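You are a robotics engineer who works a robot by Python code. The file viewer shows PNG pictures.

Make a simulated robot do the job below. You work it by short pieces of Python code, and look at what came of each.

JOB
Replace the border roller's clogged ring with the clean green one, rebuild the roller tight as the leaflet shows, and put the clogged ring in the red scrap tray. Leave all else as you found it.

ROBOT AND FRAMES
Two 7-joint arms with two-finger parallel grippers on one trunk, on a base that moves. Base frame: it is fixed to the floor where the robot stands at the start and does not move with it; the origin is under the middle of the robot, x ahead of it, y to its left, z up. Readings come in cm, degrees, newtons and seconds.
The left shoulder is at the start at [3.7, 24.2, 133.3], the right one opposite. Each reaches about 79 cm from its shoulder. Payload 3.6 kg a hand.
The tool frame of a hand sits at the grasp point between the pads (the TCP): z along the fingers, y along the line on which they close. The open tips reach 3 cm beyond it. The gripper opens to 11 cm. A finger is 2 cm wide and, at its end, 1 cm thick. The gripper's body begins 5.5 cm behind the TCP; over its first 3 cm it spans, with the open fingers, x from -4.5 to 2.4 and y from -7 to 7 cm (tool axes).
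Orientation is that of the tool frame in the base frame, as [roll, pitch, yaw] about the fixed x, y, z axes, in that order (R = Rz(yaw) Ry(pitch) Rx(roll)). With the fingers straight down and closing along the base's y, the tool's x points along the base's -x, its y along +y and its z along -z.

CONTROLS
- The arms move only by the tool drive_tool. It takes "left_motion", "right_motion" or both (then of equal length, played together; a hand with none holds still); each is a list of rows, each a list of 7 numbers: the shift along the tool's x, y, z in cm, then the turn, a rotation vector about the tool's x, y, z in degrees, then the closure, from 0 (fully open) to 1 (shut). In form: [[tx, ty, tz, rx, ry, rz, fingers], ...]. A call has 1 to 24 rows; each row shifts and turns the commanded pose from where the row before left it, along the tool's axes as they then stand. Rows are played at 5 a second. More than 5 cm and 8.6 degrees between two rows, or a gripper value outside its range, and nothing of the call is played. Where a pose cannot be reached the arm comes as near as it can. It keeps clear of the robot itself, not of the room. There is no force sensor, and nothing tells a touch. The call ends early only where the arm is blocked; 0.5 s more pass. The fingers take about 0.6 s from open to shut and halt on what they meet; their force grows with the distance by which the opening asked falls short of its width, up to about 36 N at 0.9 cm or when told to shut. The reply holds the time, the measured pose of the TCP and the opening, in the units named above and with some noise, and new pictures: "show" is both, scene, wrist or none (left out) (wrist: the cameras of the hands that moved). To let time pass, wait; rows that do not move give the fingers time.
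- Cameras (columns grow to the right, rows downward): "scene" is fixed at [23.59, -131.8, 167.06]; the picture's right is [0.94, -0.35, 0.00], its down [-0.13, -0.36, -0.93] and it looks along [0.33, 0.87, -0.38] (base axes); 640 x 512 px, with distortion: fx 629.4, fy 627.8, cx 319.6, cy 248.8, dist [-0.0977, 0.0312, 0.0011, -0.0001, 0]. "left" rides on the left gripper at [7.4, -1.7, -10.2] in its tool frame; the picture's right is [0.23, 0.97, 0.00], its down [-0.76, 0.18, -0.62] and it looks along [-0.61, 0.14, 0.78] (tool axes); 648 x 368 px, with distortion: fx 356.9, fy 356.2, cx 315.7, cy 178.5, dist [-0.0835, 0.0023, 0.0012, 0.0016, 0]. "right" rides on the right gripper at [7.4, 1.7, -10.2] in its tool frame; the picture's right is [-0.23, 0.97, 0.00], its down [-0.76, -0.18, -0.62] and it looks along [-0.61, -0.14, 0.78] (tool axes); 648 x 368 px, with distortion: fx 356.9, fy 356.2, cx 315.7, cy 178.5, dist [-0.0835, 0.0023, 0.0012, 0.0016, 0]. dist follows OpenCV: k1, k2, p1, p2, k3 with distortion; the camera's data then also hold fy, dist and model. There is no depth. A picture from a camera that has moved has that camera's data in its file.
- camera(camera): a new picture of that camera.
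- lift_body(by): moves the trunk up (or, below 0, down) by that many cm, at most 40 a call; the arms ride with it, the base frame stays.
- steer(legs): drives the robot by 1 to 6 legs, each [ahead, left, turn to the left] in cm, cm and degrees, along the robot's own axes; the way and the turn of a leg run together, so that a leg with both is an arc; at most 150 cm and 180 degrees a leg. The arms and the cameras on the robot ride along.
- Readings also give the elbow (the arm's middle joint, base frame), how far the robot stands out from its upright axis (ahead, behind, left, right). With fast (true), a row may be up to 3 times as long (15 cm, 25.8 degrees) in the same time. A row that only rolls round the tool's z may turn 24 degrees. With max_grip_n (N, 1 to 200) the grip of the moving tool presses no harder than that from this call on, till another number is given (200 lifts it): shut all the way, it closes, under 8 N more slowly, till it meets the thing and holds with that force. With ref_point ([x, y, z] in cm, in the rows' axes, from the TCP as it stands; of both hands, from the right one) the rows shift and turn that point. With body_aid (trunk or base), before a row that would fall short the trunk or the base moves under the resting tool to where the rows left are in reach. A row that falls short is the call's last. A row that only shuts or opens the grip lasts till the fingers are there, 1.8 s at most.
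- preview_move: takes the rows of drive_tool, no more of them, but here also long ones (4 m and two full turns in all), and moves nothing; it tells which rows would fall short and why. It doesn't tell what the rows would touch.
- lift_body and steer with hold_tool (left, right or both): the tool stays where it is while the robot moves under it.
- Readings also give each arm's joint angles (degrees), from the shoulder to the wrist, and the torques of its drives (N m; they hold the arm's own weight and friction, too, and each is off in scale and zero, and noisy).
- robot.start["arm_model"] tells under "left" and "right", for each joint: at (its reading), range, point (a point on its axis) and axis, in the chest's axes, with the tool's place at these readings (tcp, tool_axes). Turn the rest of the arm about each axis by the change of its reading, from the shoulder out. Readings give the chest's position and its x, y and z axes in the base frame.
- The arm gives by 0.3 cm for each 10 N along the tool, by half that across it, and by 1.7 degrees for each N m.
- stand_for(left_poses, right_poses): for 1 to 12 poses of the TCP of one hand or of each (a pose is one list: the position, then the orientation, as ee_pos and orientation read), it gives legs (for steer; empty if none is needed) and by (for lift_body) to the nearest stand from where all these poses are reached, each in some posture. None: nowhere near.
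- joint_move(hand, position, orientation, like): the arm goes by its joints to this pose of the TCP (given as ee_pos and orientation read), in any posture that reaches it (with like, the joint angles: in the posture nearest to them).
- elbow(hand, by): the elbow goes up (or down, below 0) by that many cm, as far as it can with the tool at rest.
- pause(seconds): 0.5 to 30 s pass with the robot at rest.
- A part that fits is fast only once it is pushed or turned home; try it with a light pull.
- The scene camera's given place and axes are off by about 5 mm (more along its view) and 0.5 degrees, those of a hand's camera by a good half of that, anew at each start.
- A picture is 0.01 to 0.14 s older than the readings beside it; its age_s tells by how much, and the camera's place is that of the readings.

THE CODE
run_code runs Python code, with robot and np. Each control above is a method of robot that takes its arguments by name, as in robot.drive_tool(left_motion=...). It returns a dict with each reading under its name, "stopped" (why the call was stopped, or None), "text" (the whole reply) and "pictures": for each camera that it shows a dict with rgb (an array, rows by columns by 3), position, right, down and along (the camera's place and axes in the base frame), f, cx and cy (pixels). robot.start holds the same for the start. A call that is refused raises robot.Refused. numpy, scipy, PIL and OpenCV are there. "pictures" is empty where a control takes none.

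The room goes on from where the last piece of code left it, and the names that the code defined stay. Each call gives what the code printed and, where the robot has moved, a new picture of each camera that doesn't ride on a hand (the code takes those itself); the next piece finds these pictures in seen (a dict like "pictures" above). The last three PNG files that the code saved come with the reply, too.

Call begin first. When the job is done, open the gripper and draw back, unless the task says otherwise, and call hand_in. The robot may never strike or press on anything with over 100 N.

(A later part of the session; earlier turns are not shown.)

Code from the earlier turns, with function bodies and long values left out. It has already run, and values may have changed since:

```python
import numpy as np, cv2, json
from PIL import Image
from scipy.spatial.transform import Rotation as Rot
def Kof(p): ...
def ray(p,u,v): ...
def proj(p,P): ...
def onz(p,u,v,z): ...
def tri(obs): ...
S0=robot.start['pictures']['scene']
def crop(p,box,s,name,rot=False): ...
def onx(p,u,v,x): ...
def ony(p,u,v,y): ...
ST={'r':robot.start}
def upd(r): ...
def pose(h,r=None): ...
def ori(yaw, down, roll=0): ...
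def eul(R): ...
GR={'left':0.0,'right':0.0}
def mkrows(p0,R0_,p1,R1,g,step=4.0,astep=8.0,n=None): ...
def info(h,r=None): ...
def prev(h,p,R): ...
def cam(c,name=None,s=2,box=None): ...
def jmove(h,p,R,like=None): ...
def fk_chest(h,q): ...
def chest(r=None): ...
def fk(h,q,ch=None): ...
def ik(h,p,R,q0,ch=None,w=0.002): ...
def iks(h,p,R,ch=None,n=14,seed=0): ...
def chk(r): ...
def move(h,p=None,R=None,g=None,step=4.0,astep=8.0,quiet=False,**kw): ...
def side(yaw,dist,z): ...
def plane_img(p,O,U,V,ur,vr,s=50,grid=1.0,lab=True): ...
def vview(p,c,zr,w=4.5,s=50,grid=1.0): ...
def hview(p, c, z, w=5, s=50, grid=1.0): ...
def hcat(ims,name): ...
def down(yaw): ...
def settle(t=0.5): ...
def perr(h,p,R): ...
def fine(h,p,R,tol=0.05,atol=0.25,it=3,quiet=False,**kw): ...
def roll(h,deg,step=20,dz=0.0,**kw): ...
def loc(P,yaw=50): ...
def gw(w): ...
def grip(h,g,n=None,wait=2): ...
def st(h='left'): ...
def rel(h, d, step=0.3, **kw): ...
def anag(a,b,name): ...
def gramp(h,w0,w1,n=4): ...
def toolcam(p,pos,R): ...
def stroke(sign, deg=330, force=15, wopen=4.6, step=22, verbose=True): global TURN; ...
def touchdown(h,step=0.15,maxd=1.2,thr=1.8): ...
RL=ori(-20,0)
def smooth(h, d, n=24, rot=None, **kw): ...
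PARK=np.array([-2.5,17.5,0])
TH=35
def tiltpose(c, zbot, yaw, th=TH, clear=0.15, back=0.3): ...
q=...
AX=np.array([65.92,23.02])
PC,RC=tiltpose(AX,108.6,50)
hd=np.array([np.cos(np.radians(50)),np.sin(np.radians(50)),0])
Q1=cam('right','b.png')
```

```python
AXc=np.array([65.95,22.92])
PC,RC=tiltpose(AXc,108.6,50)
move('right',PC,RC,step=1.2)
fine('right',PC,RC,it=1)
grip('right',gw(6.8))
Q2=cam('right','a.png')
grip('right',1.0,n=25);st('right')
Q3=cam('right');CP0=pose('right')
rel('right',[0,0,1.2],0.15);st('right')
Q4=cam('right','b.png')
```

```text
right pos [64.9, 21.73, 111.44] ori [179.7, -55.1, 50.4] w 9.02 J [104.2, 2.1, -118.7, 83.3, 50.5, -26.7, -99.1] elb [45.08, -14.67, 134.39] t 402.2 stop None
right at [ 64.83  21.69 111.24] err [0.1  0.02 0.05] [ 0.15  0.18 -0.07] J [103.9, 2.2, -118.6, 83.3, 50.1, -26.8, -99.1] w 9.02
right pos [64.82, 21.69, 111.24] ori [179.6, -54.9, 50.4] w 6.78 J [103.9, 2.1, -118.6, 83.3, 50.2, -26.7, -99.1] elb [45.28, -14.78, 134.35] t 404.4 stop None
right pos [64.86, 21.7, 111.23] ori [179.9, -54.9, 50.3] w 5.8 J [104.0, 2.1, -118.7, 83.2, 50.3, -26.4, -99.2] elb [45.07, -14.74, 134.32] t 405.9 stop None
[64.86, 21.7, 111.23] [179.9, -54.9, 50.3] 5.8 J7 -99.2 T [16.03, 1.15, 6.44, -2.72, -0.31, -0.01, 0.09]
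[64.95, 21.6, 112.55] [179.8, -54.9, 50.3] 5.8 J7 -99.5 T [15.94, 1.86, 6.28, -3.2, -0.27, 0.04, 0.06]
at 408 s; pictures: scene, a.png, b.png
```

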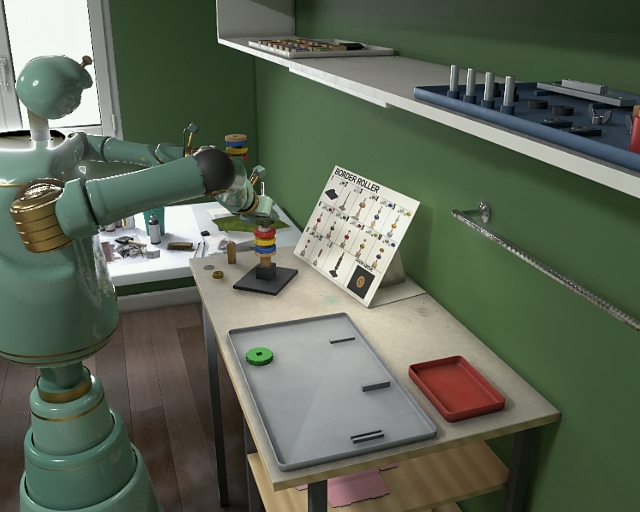

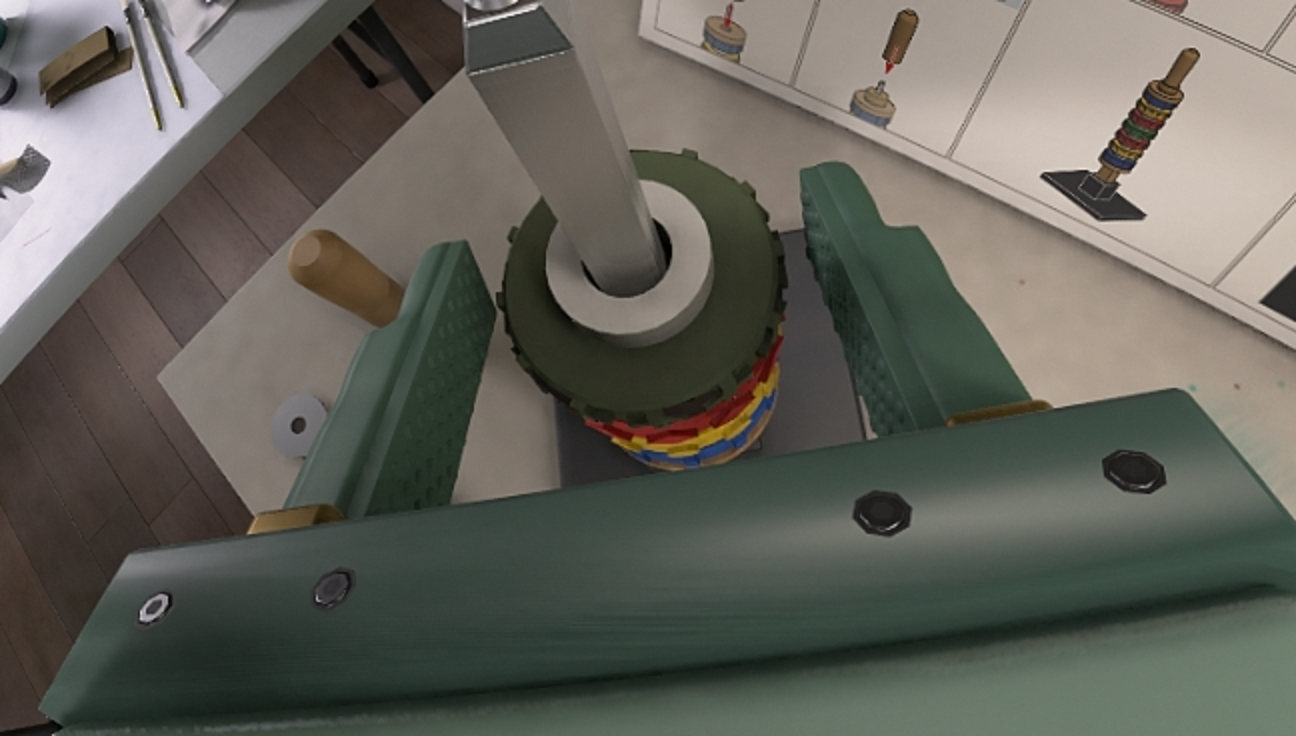

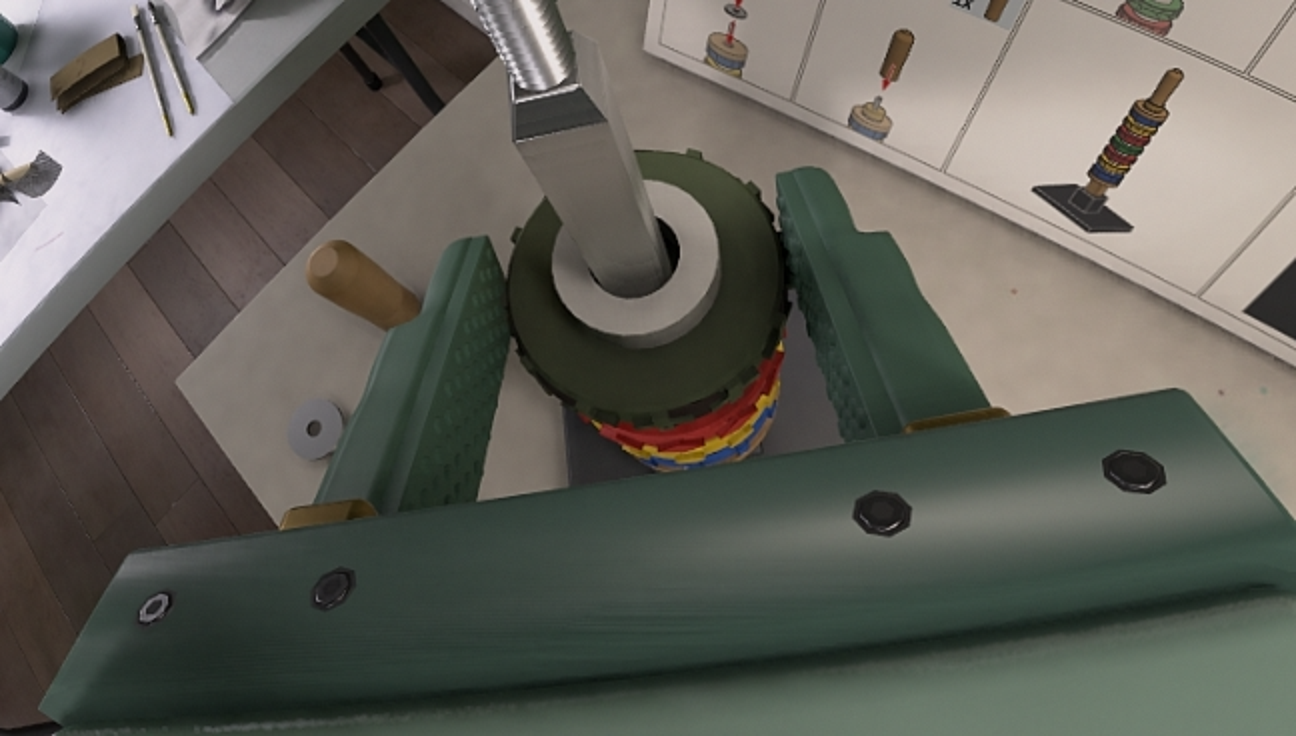

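```python
CREF=[]
for d in (3.5,3.5,2.0,2.5,2.0):
    rel('right',[0,0,d],0.25);st('right');CREF.append((pose('right'),cam('right'),cam('left')))
hcat([Image.fromarray(c[1]['rgb']).crop((240,50,410,230)).resize((272,288),Image.BICUBIC) for c in CREF],'a.png')
crop(CREF[-1][2],(0,0,648,368),2,'b.png')
hcat([hview(c,AXc,117.25,1.5,140,0.25) for c in (Q4,CREF[0][1],CREF[1][1])],'c.png')
```

```text
[65.02, 21.67, 115.94] [179.8, -54.9, 50.3] 5.8 J7 -101.8 T [15.79, 1.78, 5.62, -4.06, -0.19, 0.15, 0.04]
[64.93, 21.73, 119.17] [179.9, -54.9, 50.2] 5.8 J7 -106.1 T [15.75, 2.48, 5.73, -4.91, -0.16, 0.05, 0.1]
[64.9, 21.73, 121.35] [179.9, -54.9, 50.2] 5.8 J7 -110.2 T [15.35, 2.76, 4.99, -5.13, -0.13, 0.26, 0.04]
[65.0, 21.67, 123.75] [179.7, -54.8, 50.3] 5.8 J7 -119.3 T [15.28, 2.67, 5.29, -5.07, -0.2, 0.37, 0.09]
[64.83, 21.63, 125.66] [179.8, -54.8, 50.3] 5.8 J7 -124.9 T [14.58, 3.12, 5.07, -5.46, -0.23, 0.36, 0.09]
at 421 s; pictures: scene, a.png, b.png, c.png
```

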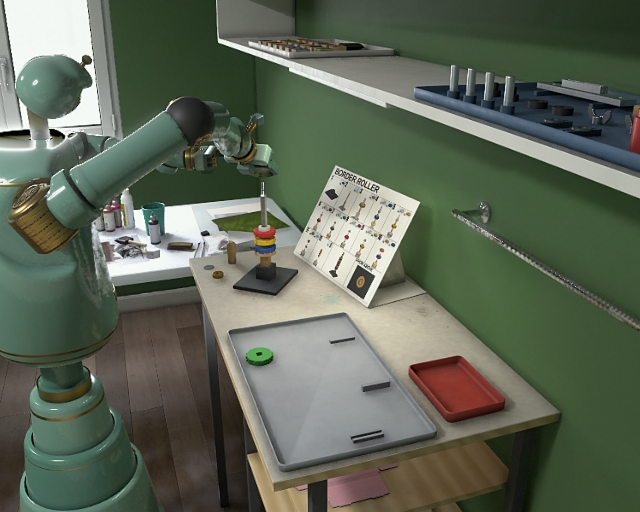

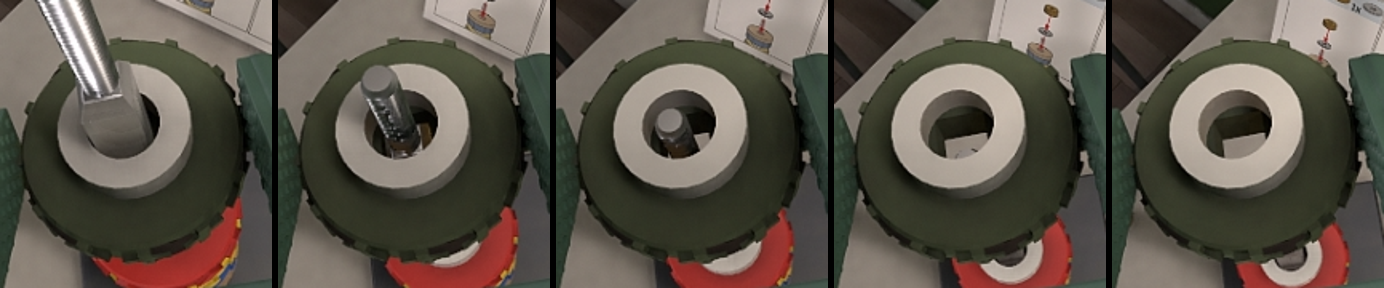

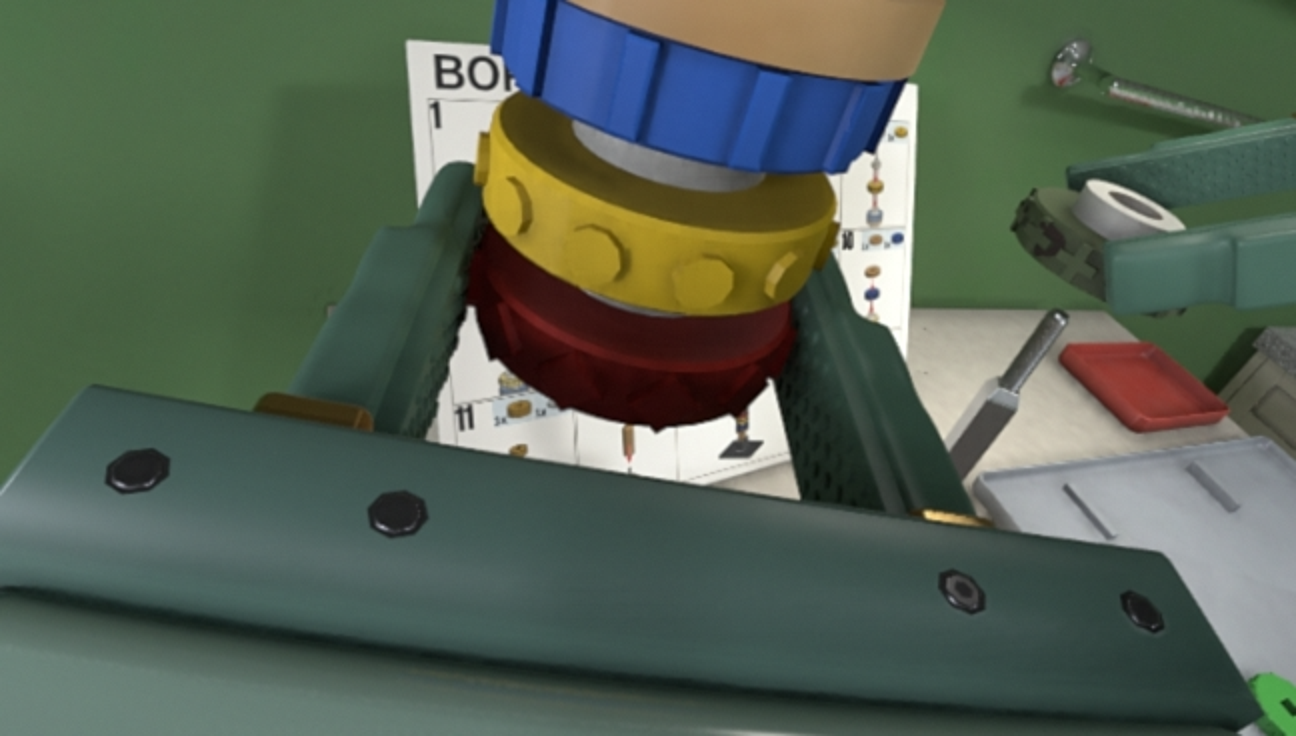

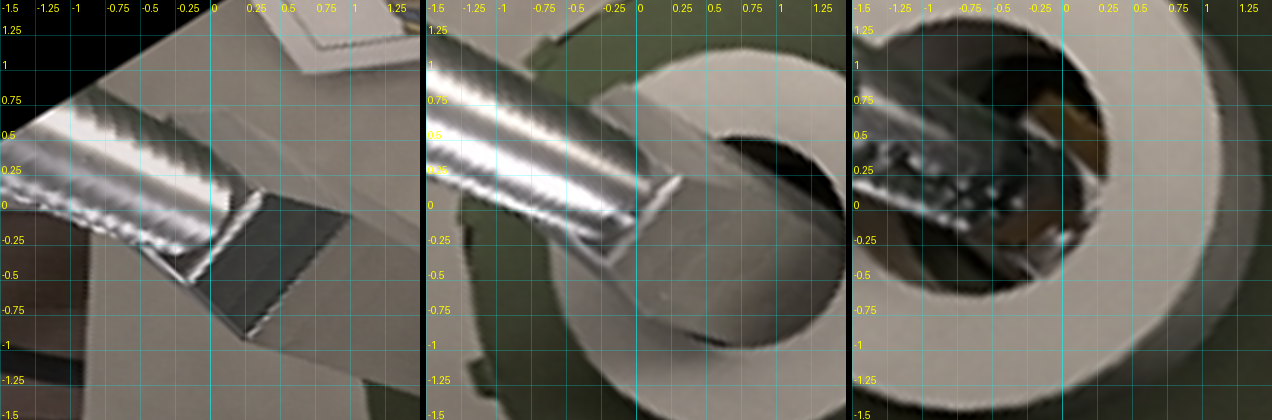

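```python
def smto(h,P,R=None,n=24):
    p,R0_=pose(h);rot=None if R is None else np.degrees(Rot.from_matrix(R@R0_.T).as_rotvec())
    r=smooth(h,np.array(P)-p,n,rot);info(h);return r
smto('right',[62,-2,122],ori(28,TH))
PT,RT=tiltpose((63,-27),92.2,-3)
prev('right',PT+[0,0,6],RT)
smto('right',PT+[0,0,6],RT)
T1=cam('right','a.png')
```

```text
right pos [61.99, -1.91, 122.01] ori [-179.8, -55.0, 27.9] w 5.8 J [128.1, 38.2, -125.7, 120.7, 56.9, -44.4, -84.4] elb [36.42, -33.64, 143.56] t 425.7 stop None
every row is in reach
right pos [61.45, -27.14, 100.74] ori [-179.7, -55.0, -3.2] w 5.8 J [90.4, 66.2, -122.0, 113.5, 17.3, -53.5, -64.0] elb [28.77, -43.72, 127.27] t 430.7 stop None
at 431 s; pictures: scene, a.png
```

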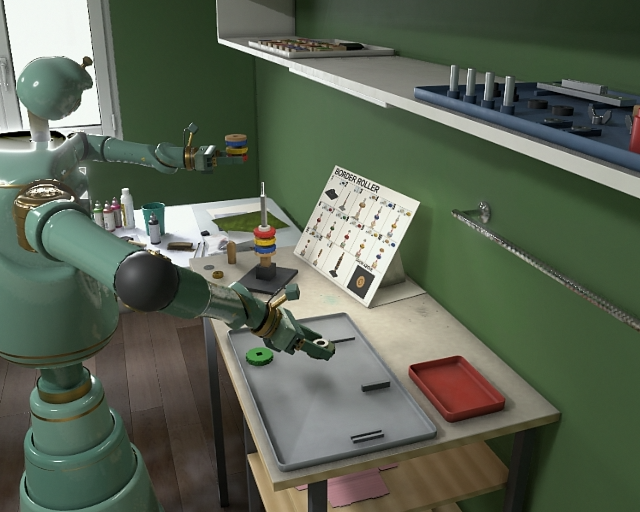

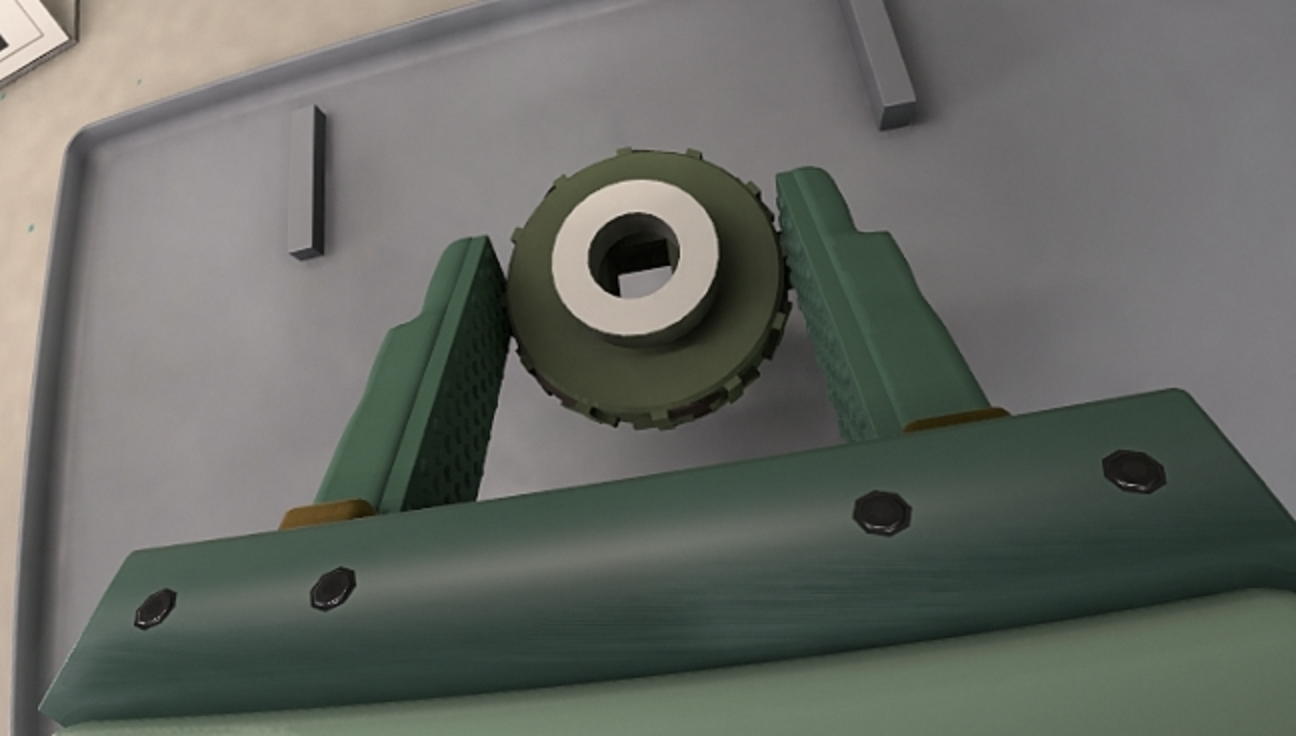

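```python
smto('right',[61.4,-27.0,95.5],RT,n=10)
touchdown('right',thr=1.3,maxd=1.3)
st('right');T2=cam('right','a.png')
```

```text
right pos [61.37, -26.79, 95.67] ori [179.2, -54.9, -2.4] w 5.8 J [81.4, 61.9, -120.6, 107.2, 8.4, -53.3, -56.5] elb [30.29, -42.27, 124.85] t 433.0 stop None
  z 95.44 dT -0.15
  z 95.36 dT -0.18
  z 95.2 dT -0.15
  z 95.0 dT 0.09
  z 94.98 dT -0.83
  z 94.97 dT -3.16
[61.41, -26.87, 94.97] [179.4, -55.0, -2.7] 5.8 J7 -55.3 T [7.51, 0.42, 3.36, 1.39, 0.06, 0.3, 0.01]
at 437 s; pictures: scene, a.png
```

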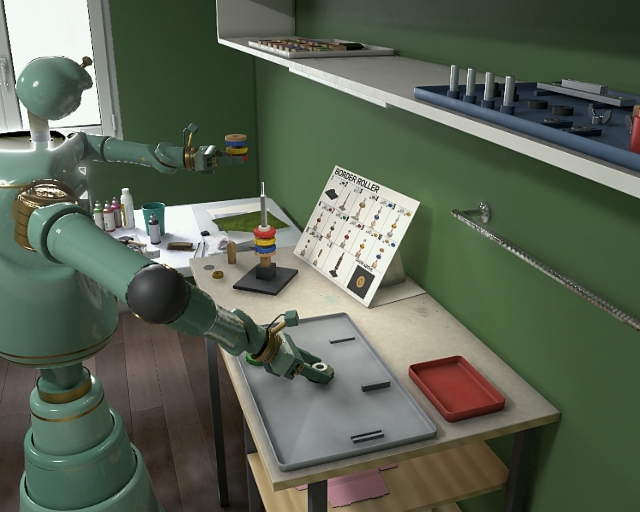

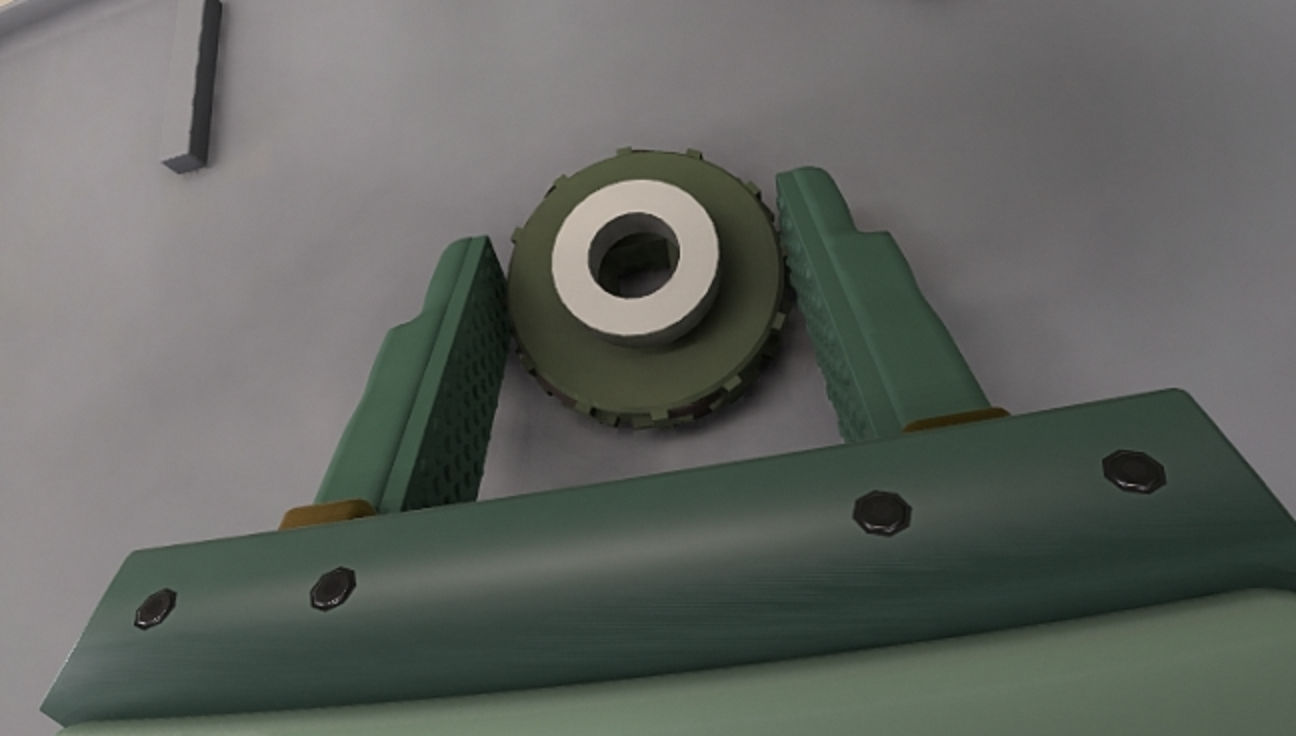

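```python
rel('right',[0,0,0.2]);CPOSE=pose('right')
gramp('right',5.8,6.8,4);gramp('right',7.5,8.5,2)
T3=cam('right')
rel('right',[0,0,5],1.0)
PG,RG=tiltpose((52.95,-16.32),92.35,-3)
smto('right',PG+[0,0,4],RG,n=14)
fine('right',PG+[0,0,3],RG,it=1)
T4=cam('right','b.png')
hview(T4,(52.95,-16.32),93.7,3.5,130,0.5).save('a.png')
```

```text
[61.33, -26.93, 95.0] [179.5, -55.0, -2.7] 6.77 J7 -55.4 T [9.51, 2.29, 5.0, 0.6, -0.43, -0.26, 0.07]
[61.19, -26.75, 94.95] [179.8, -55.0, -3.0] 8.47 J7 -55.1 T [9.55, 1.7, 4.78, 0.62, -0.32, -0.35, 0.02]
right pos [51.4, -16.02, 99.1] ori [179.5, -55.0, -2.7] w 8.47 J [75.5, 56.7, -118.4, 132.5, 20.6, -91.9, -44.0] elb [32.17, -40.62, 122.84] t 444.1 stop None
right at [ 51.45 -16.32  98.14] err [-0.08  0.08 -0.1 ] [-0.22  0.21  0.17] J [74.4, 56.8, -119.0, 131.0, 18.1, -90.2, -43.4] w 8.47
at 446 s; pictures: scene, b.png, a.png
```

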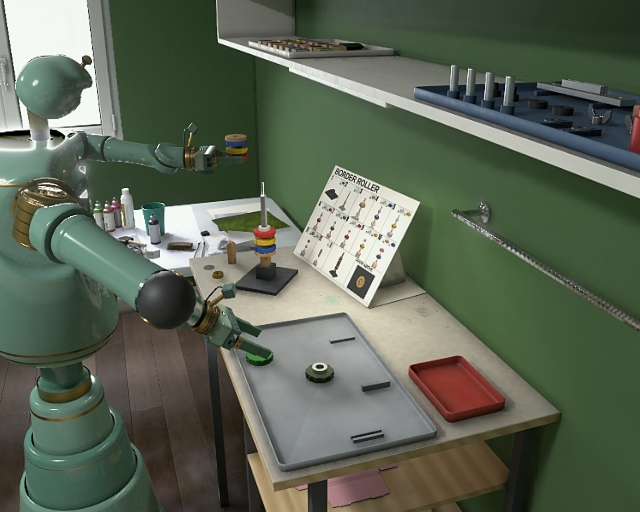

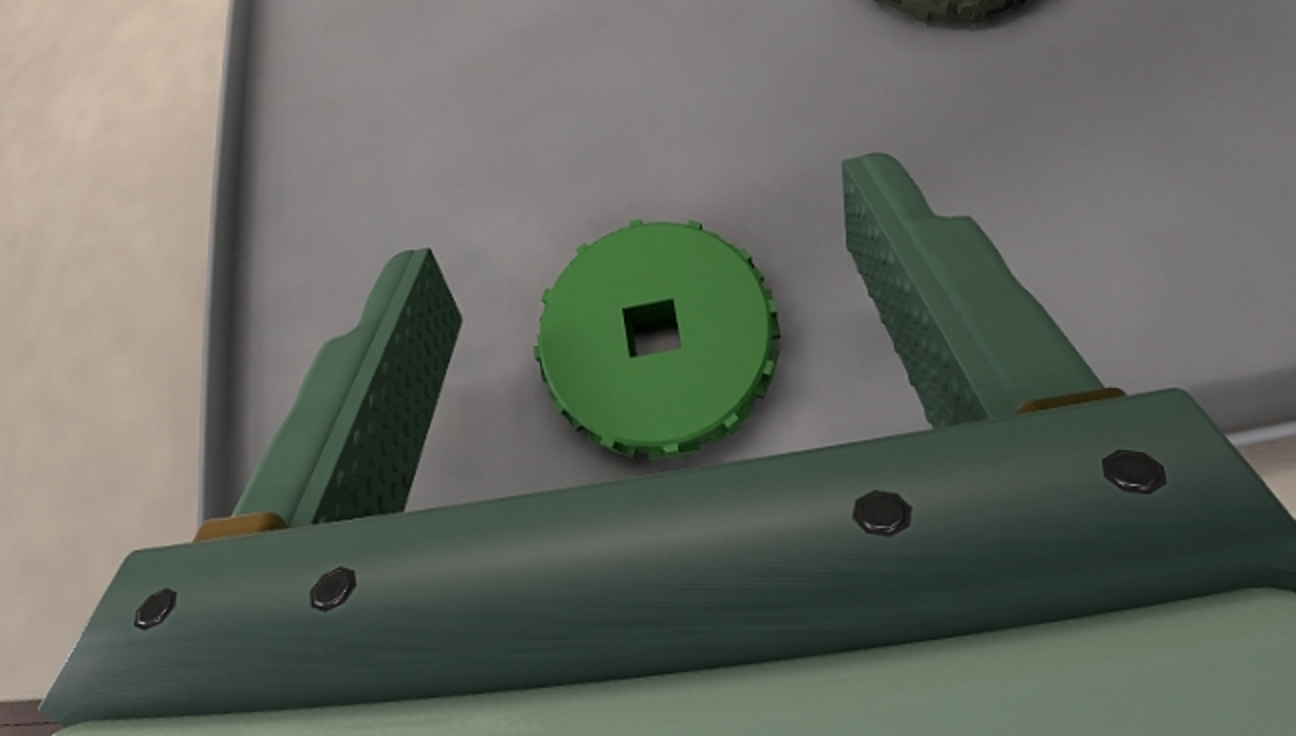

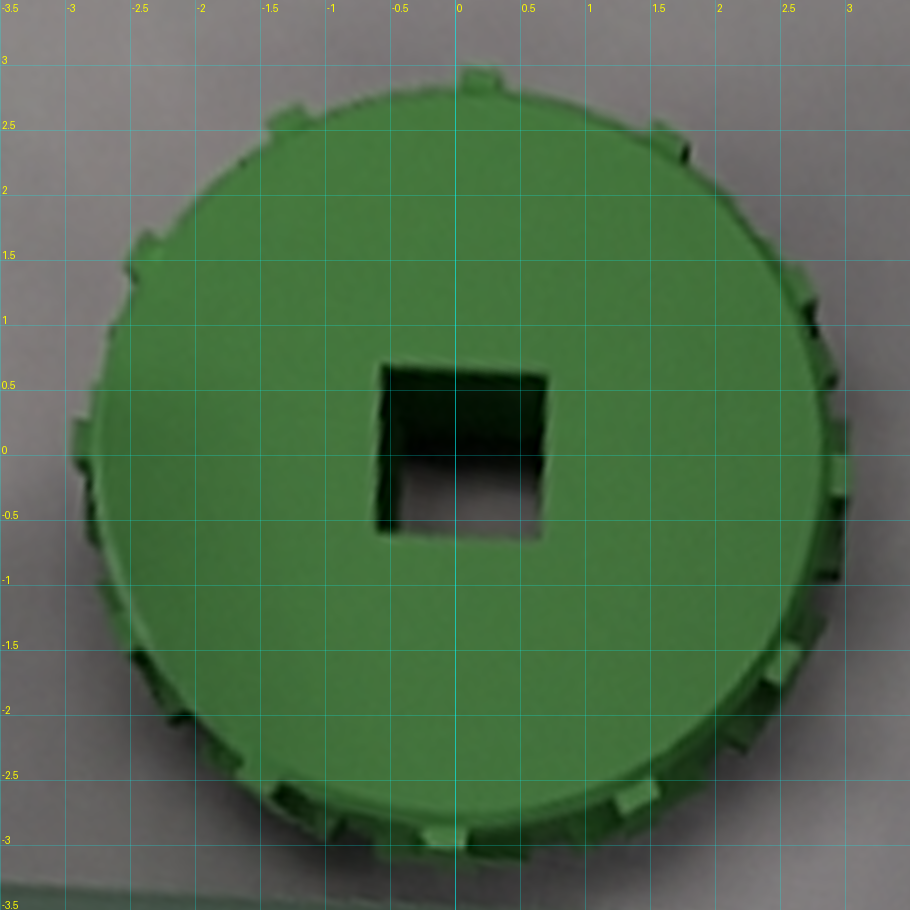

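```python
PG,RG=tiltpose((52.98,-16.36),92.35,-2.7)
print(PG)
move('right',PG+[0,0,0.6],RG,step=0.8)
fine('right',PG,RG,it=1)
grip('right',gw(6.6));grip('right',1.0,n=30);st('right')
GP0=pose('right');T5=cam('right')
rel('right',[0,0,4],0.5);st('right')
T6=cam('right','b.png');GP1=pose('right')
c=np.array([52.98,-16.36,93.7])+GP1[0]-GP0[0]
hcat([hview(T5,(52.98,-16.36),93.7,3.5,90,0.5),hview(T6,c,c[2],3.5,90,0.5)],'a.png')
```

```text
[ 51.4  -16.29  95.04]
right pos [51.43, -16.32, 95.56] ori [179.9, -54.4, -2.4] w 8.47 J [71.9, 55.0, -119.8, 127.2, 15.1, -88.1, -42.6] elb [31.96, -40.15, 121.63] t 447.5 stop None
right at [ 51.41 -16.28  95.02] err [-0.01 -0.01  0.02] [ 0.34 -0.02  0.09] J [70.9, 54.5, -119.9, 126.3, 14.0, -88.4, -41.9] w 8.47
right pos [51.4, -16.34, 94.91] ori [-179.8, -54.9, -2.8] w 6.6 J [70.8, 54.6, -119.9, 126.2, 13.6, -87.9, -41.7] elb [31.99, -40.18, 120.81] t 450.0 stop None
right pos [51.36, -16.32, 94.95] ori [-179.9, -54.9, -2.8] w 5.84 J [70.8, 54.6, -119.8, 126.3, 13.6, -88.0, -41.8] elb [31.99, -40.18, 120.81] t 451.0 stop None
[51.36, -16.32, 94.95] [-179.9, -54.9, -2.8] 5.84 J7 -41.8 T [8.55, 1.76, 4.03, 2.57, -0.44, -0.48, 0.06]
[51.37, -16.3, 99.05] [-179.8, -54.9, -2.8] 5.84 J7 -44.6 T [8.93, 1.58, 4.45, 2.73, -0.71, -0.5, 0.07]
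at 453 s; pictures: scene, b.png, a.png
```

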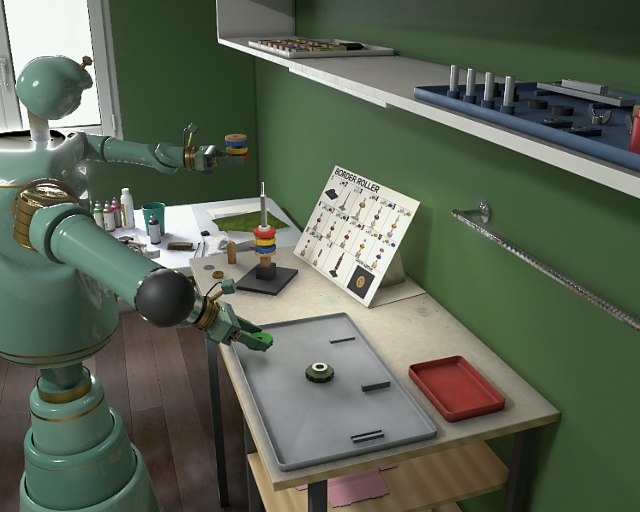

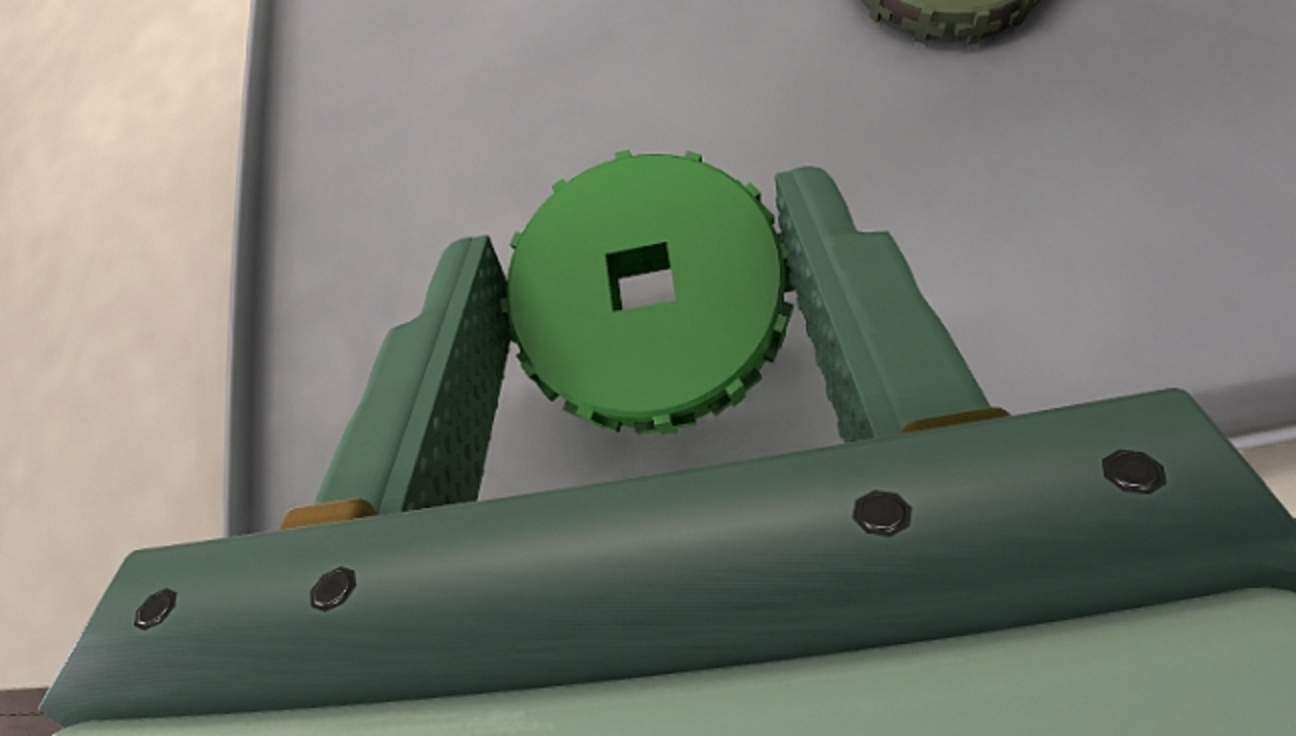

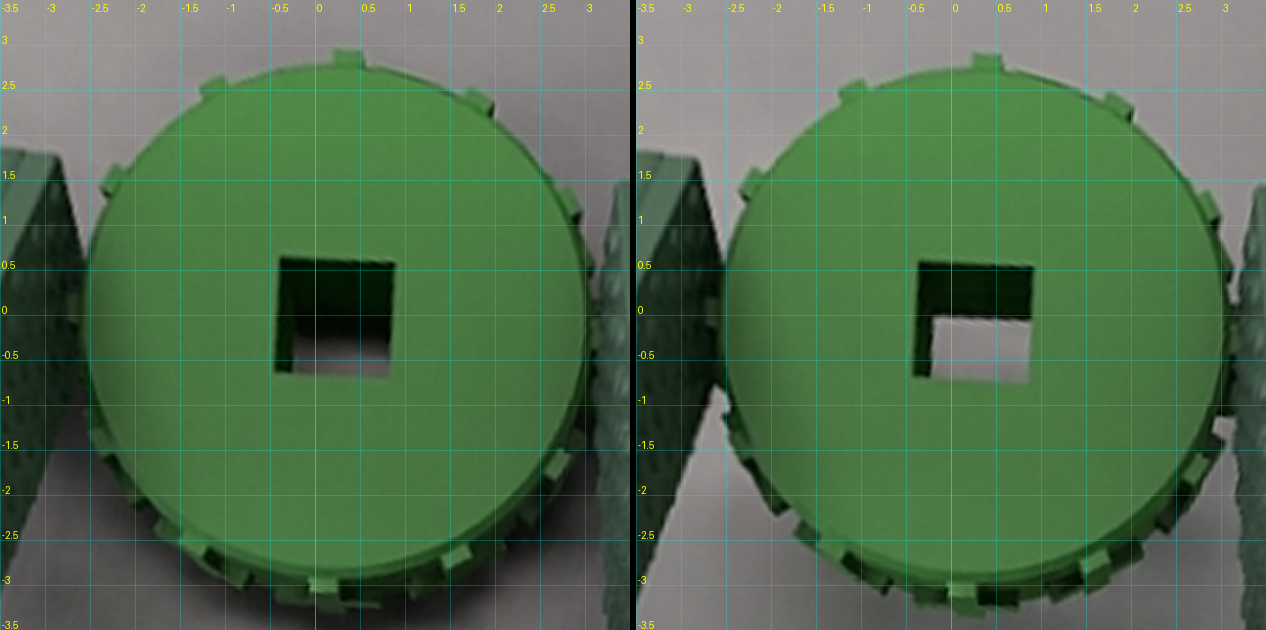

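```python
smto('right',[59,-13,112],ori(8,TH),n=14)
smto('right',[62,0,126.5],ori(30,TH),n=16)
RI=ori(50.1,TH)
smto('right',[64.95,21.68,126.0],RI,n=20)
fine('right',[64.95,21.68,124.6],RI,it=2,step=0.5)
U1=cam('right');U1l=cam('left')
def cr(c,box=(240,50,410,230),s=3): 
    im=Image.fromarray(c['rgb']).crop(box);return im.resize((int(im.width*s),int(im.height*s)),Image.BICUBIC)
hcat([cr(U1,s=4),cr(CREF[3][1],s=4)],'a.png')
hcat([cr(U1l,(460,70,630,250),4),cr(CREF[3][2],(460,70,630,250),4)],'b.png')
```

```text
right pos [58.94, -13.07, 111.97] ori [179.9, -55.1, 8.1] w 5.84 J [98.1, 57.5, -111.4, 131.1, 42.4, -73.4, -70.4] elb [33.24, -41.11, 130.64] t 455.9 stop None
right pos [61.83, 0.12, 126.45] ori [180.0, -55.1, 30.1] w 5.84 J [115.4, 40.9, -102.9, 118.1, 72.6, -58.5, -99.1] elb [38.11, -34.3, 139.77] t 459.4 stop None
right pos [65.19, 21.74, 126.07] ori [179.9, -54.6, 50.4] w 5.84 J [107.8, 6.9, -97.6, 82.6, 84.4, -44.7, -128.1] elb [44.44, -17.52, 137.98] t 463.9 stop None
right at [ 64.83  21.61 124.54] err [0.12 0.07 0.06] [ 0.27 -0.3  -0.08] J [106.6, 7.3, -98.3, 84.0, 81.5, -44.1, -125.9] w 5.84
at 467 s; pictures: scene, a.png, b.png
```

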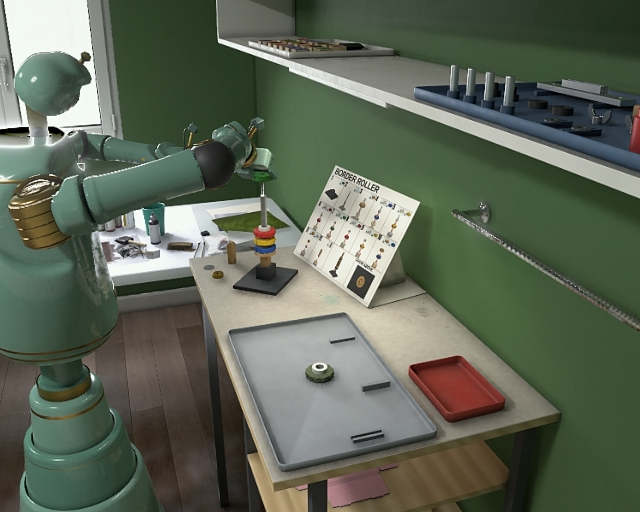

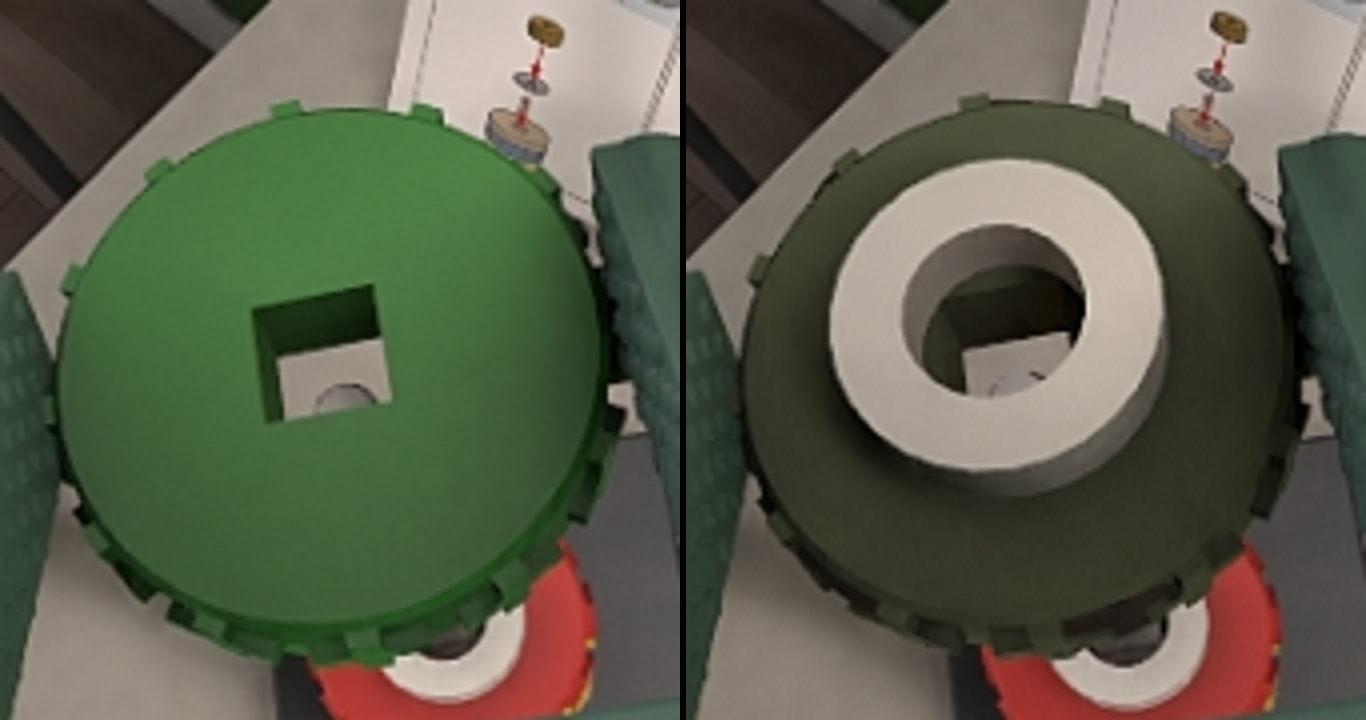

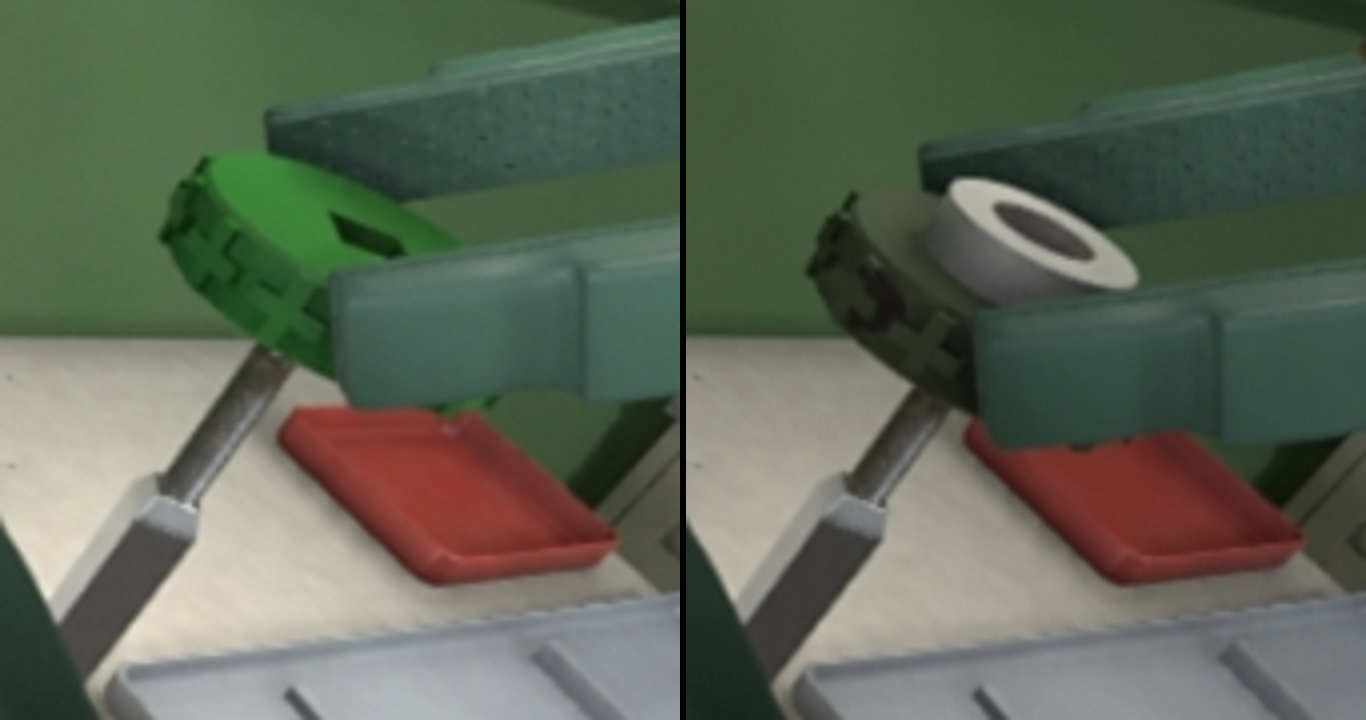

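```python
def yview(p,c,z,yaw,w=1.5,s=150,grid=0.25):
    y=np.radians(yaw)
    return plane_img(p,[c[0],c[1],z],[np.sin(y),-np.cos(y),0],[np.cos(y),np.sin(y),0],(-w,w),(-w,w),s,grid)
zt=pose('right')[0][2]-1.25
hcat([yview(U1,AXc,zt,50),yview(U1,AXc,zt-1.4,50),yview(U1,AXc,121.15,50)],'a.png')
```

```text
at 467 s; pictures: a.png
```

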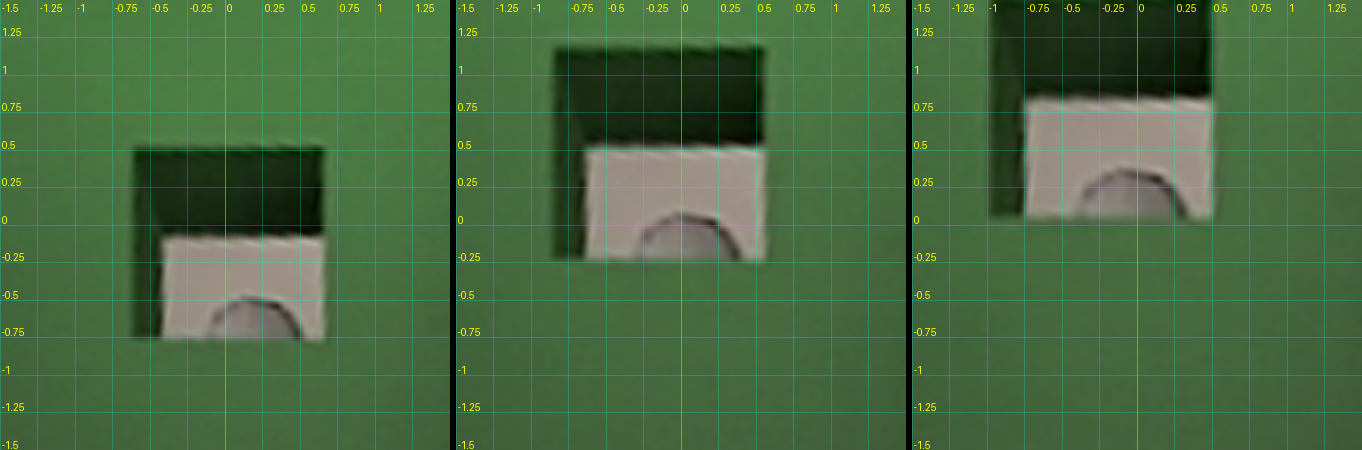

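```python
lf=np.array([-hd[1],hd[0],0])
def stat(h='right'):
    r=ST['r'];print(r[h+'_ee_pos'],r[h+'_orientation'],r[h+'_gripper_width'],'T',r[h+'_joint torques'])
rel('right',hd*0.13+lf*0.04);stat()
rel('right',[0,0,-1.2],0.2);stat();U2=cam('right');z2=pose('right')[0][2]
rel('right',[0,0,-2.6],0.25);stat();U3=cam('right');z3=pose('right')[0][2]
hcat([cr(U2,s=4),cr(U3,s=4)],'a.png')
hcat([yview(U3,AXc,z3-1.25,50),yview(U3,AXc,121.15,50)],'b.png')
```

```text
[64.84, 21.63, 124.58] [-179.9, -54.5, 50.1] 5.84 T [15.63, 0.76, 7.4, -2.49, -0.22, 0.45, 0.04]
[64.99, 21.81, 123.41] [-179.9, -54.6, 50.2] 5.84 T [15.42, 1.49, 6.9, -1.87, -0.31, 0.42, 0.07]
[64.98, 22.05, 120.79] [-179.9, -54.6, 50.1] 5.84 T [16.14, 1.28, 6.95, -2.05, -0.25, 0.41, 0.01]
at 472 s; pictures: scene, a.png, b.png
```

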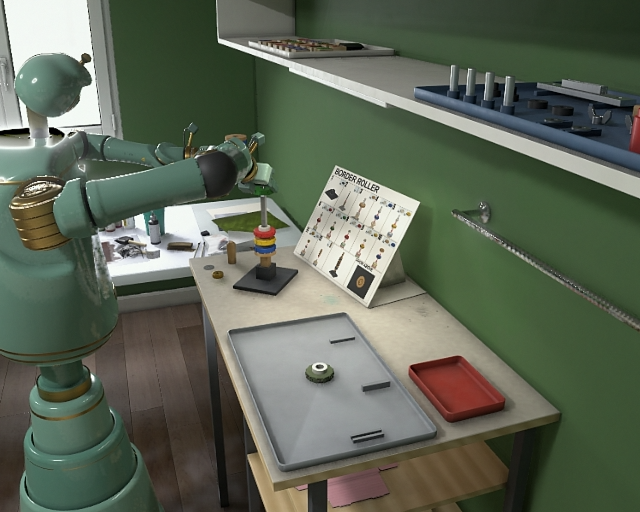

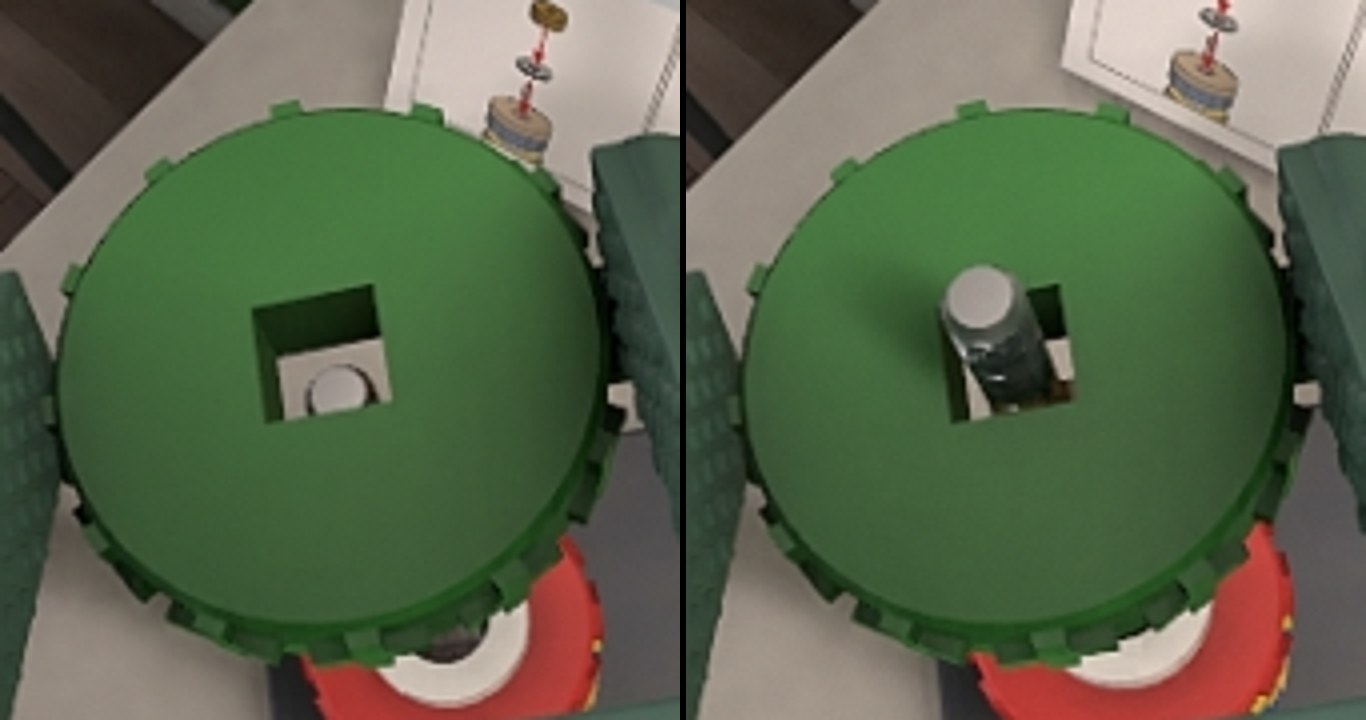

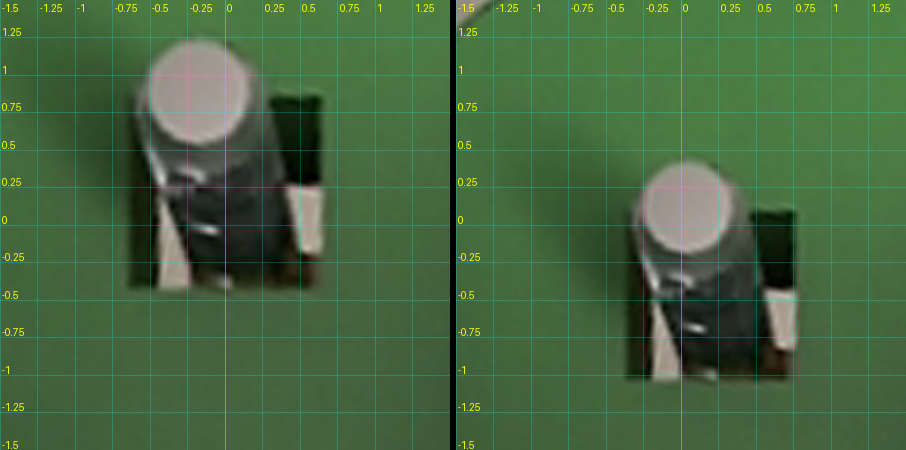

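```python
rel('right',-hd*0.1-lf*0.03);stat()
def descend(h,total,step,sub,thr=2.5):
    t0=ST['r'][h+'_joint torques'][0];d=0
    while d<total-1e-6:
        s=min(step,total-d);rel(h,[0,0,-s],sub);d+=s;stat(h)
        if ST['r'][h+'_joint torques'][0]<t0-thr: print('contact');return False
    return True
ok=descend('right',2.1,0.3,0.15)
U4=cam('right');cr(U4,s=4).save('a.png')
```

```text
[64.87, 21.91, 120.62] [-179.9, -54.7, 50.0] 5.84 T [15.38, 1.26, 6.97, -2.0, -0.33, 0.34, 0.05]
[64.95, 21.79, 120.32] [-180.0, -54.7, 50.1] 5.84 T [15.48, 1.31, 7.11, -1.88, -0.32, 0.37, 0.09]
[64.97, 21.82, 120.01] [-180.0, -54.7, 50.1] 5.84 T [15.55, 0.23, 7.07, -2.17, -0.33, 0.36, 0.08]
[64.7, 21.96, 119.94] [-179.9, -54.7, 50.1] 5.84 T [15.29, 1.15, 6.99, -1.69, -0.36, 0.39, 0.06]
[65.06, 21.85, 119.46] [-180.0, -54.7, 50.1] 5.84 T [15.46, 1.27, 7.02, -1.82, -0.31, 0.38, 0.01]
[64.92, 21.89, 119.22] [-180.0, -54.7, 50.1] 5.84 T [15.52, 0.28, 7.06, -2.05, -0.28, 0.36, 0.03]
[64.95, 21.81, 118.78] [-180.0, -54.7, 50.1] 5.84 T [16.12, 1.01, 7.13, -1.56, -0.2, 0.4, 0.05]
[65.04, 21.78, 118.68] [-180.0, -54.7, 50.1] 5.84 T [15.48, 0.97, 7.17, -1.63, -0.3, 0.32, 0.05]
at 478 s; pictures: scene, a.png
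```

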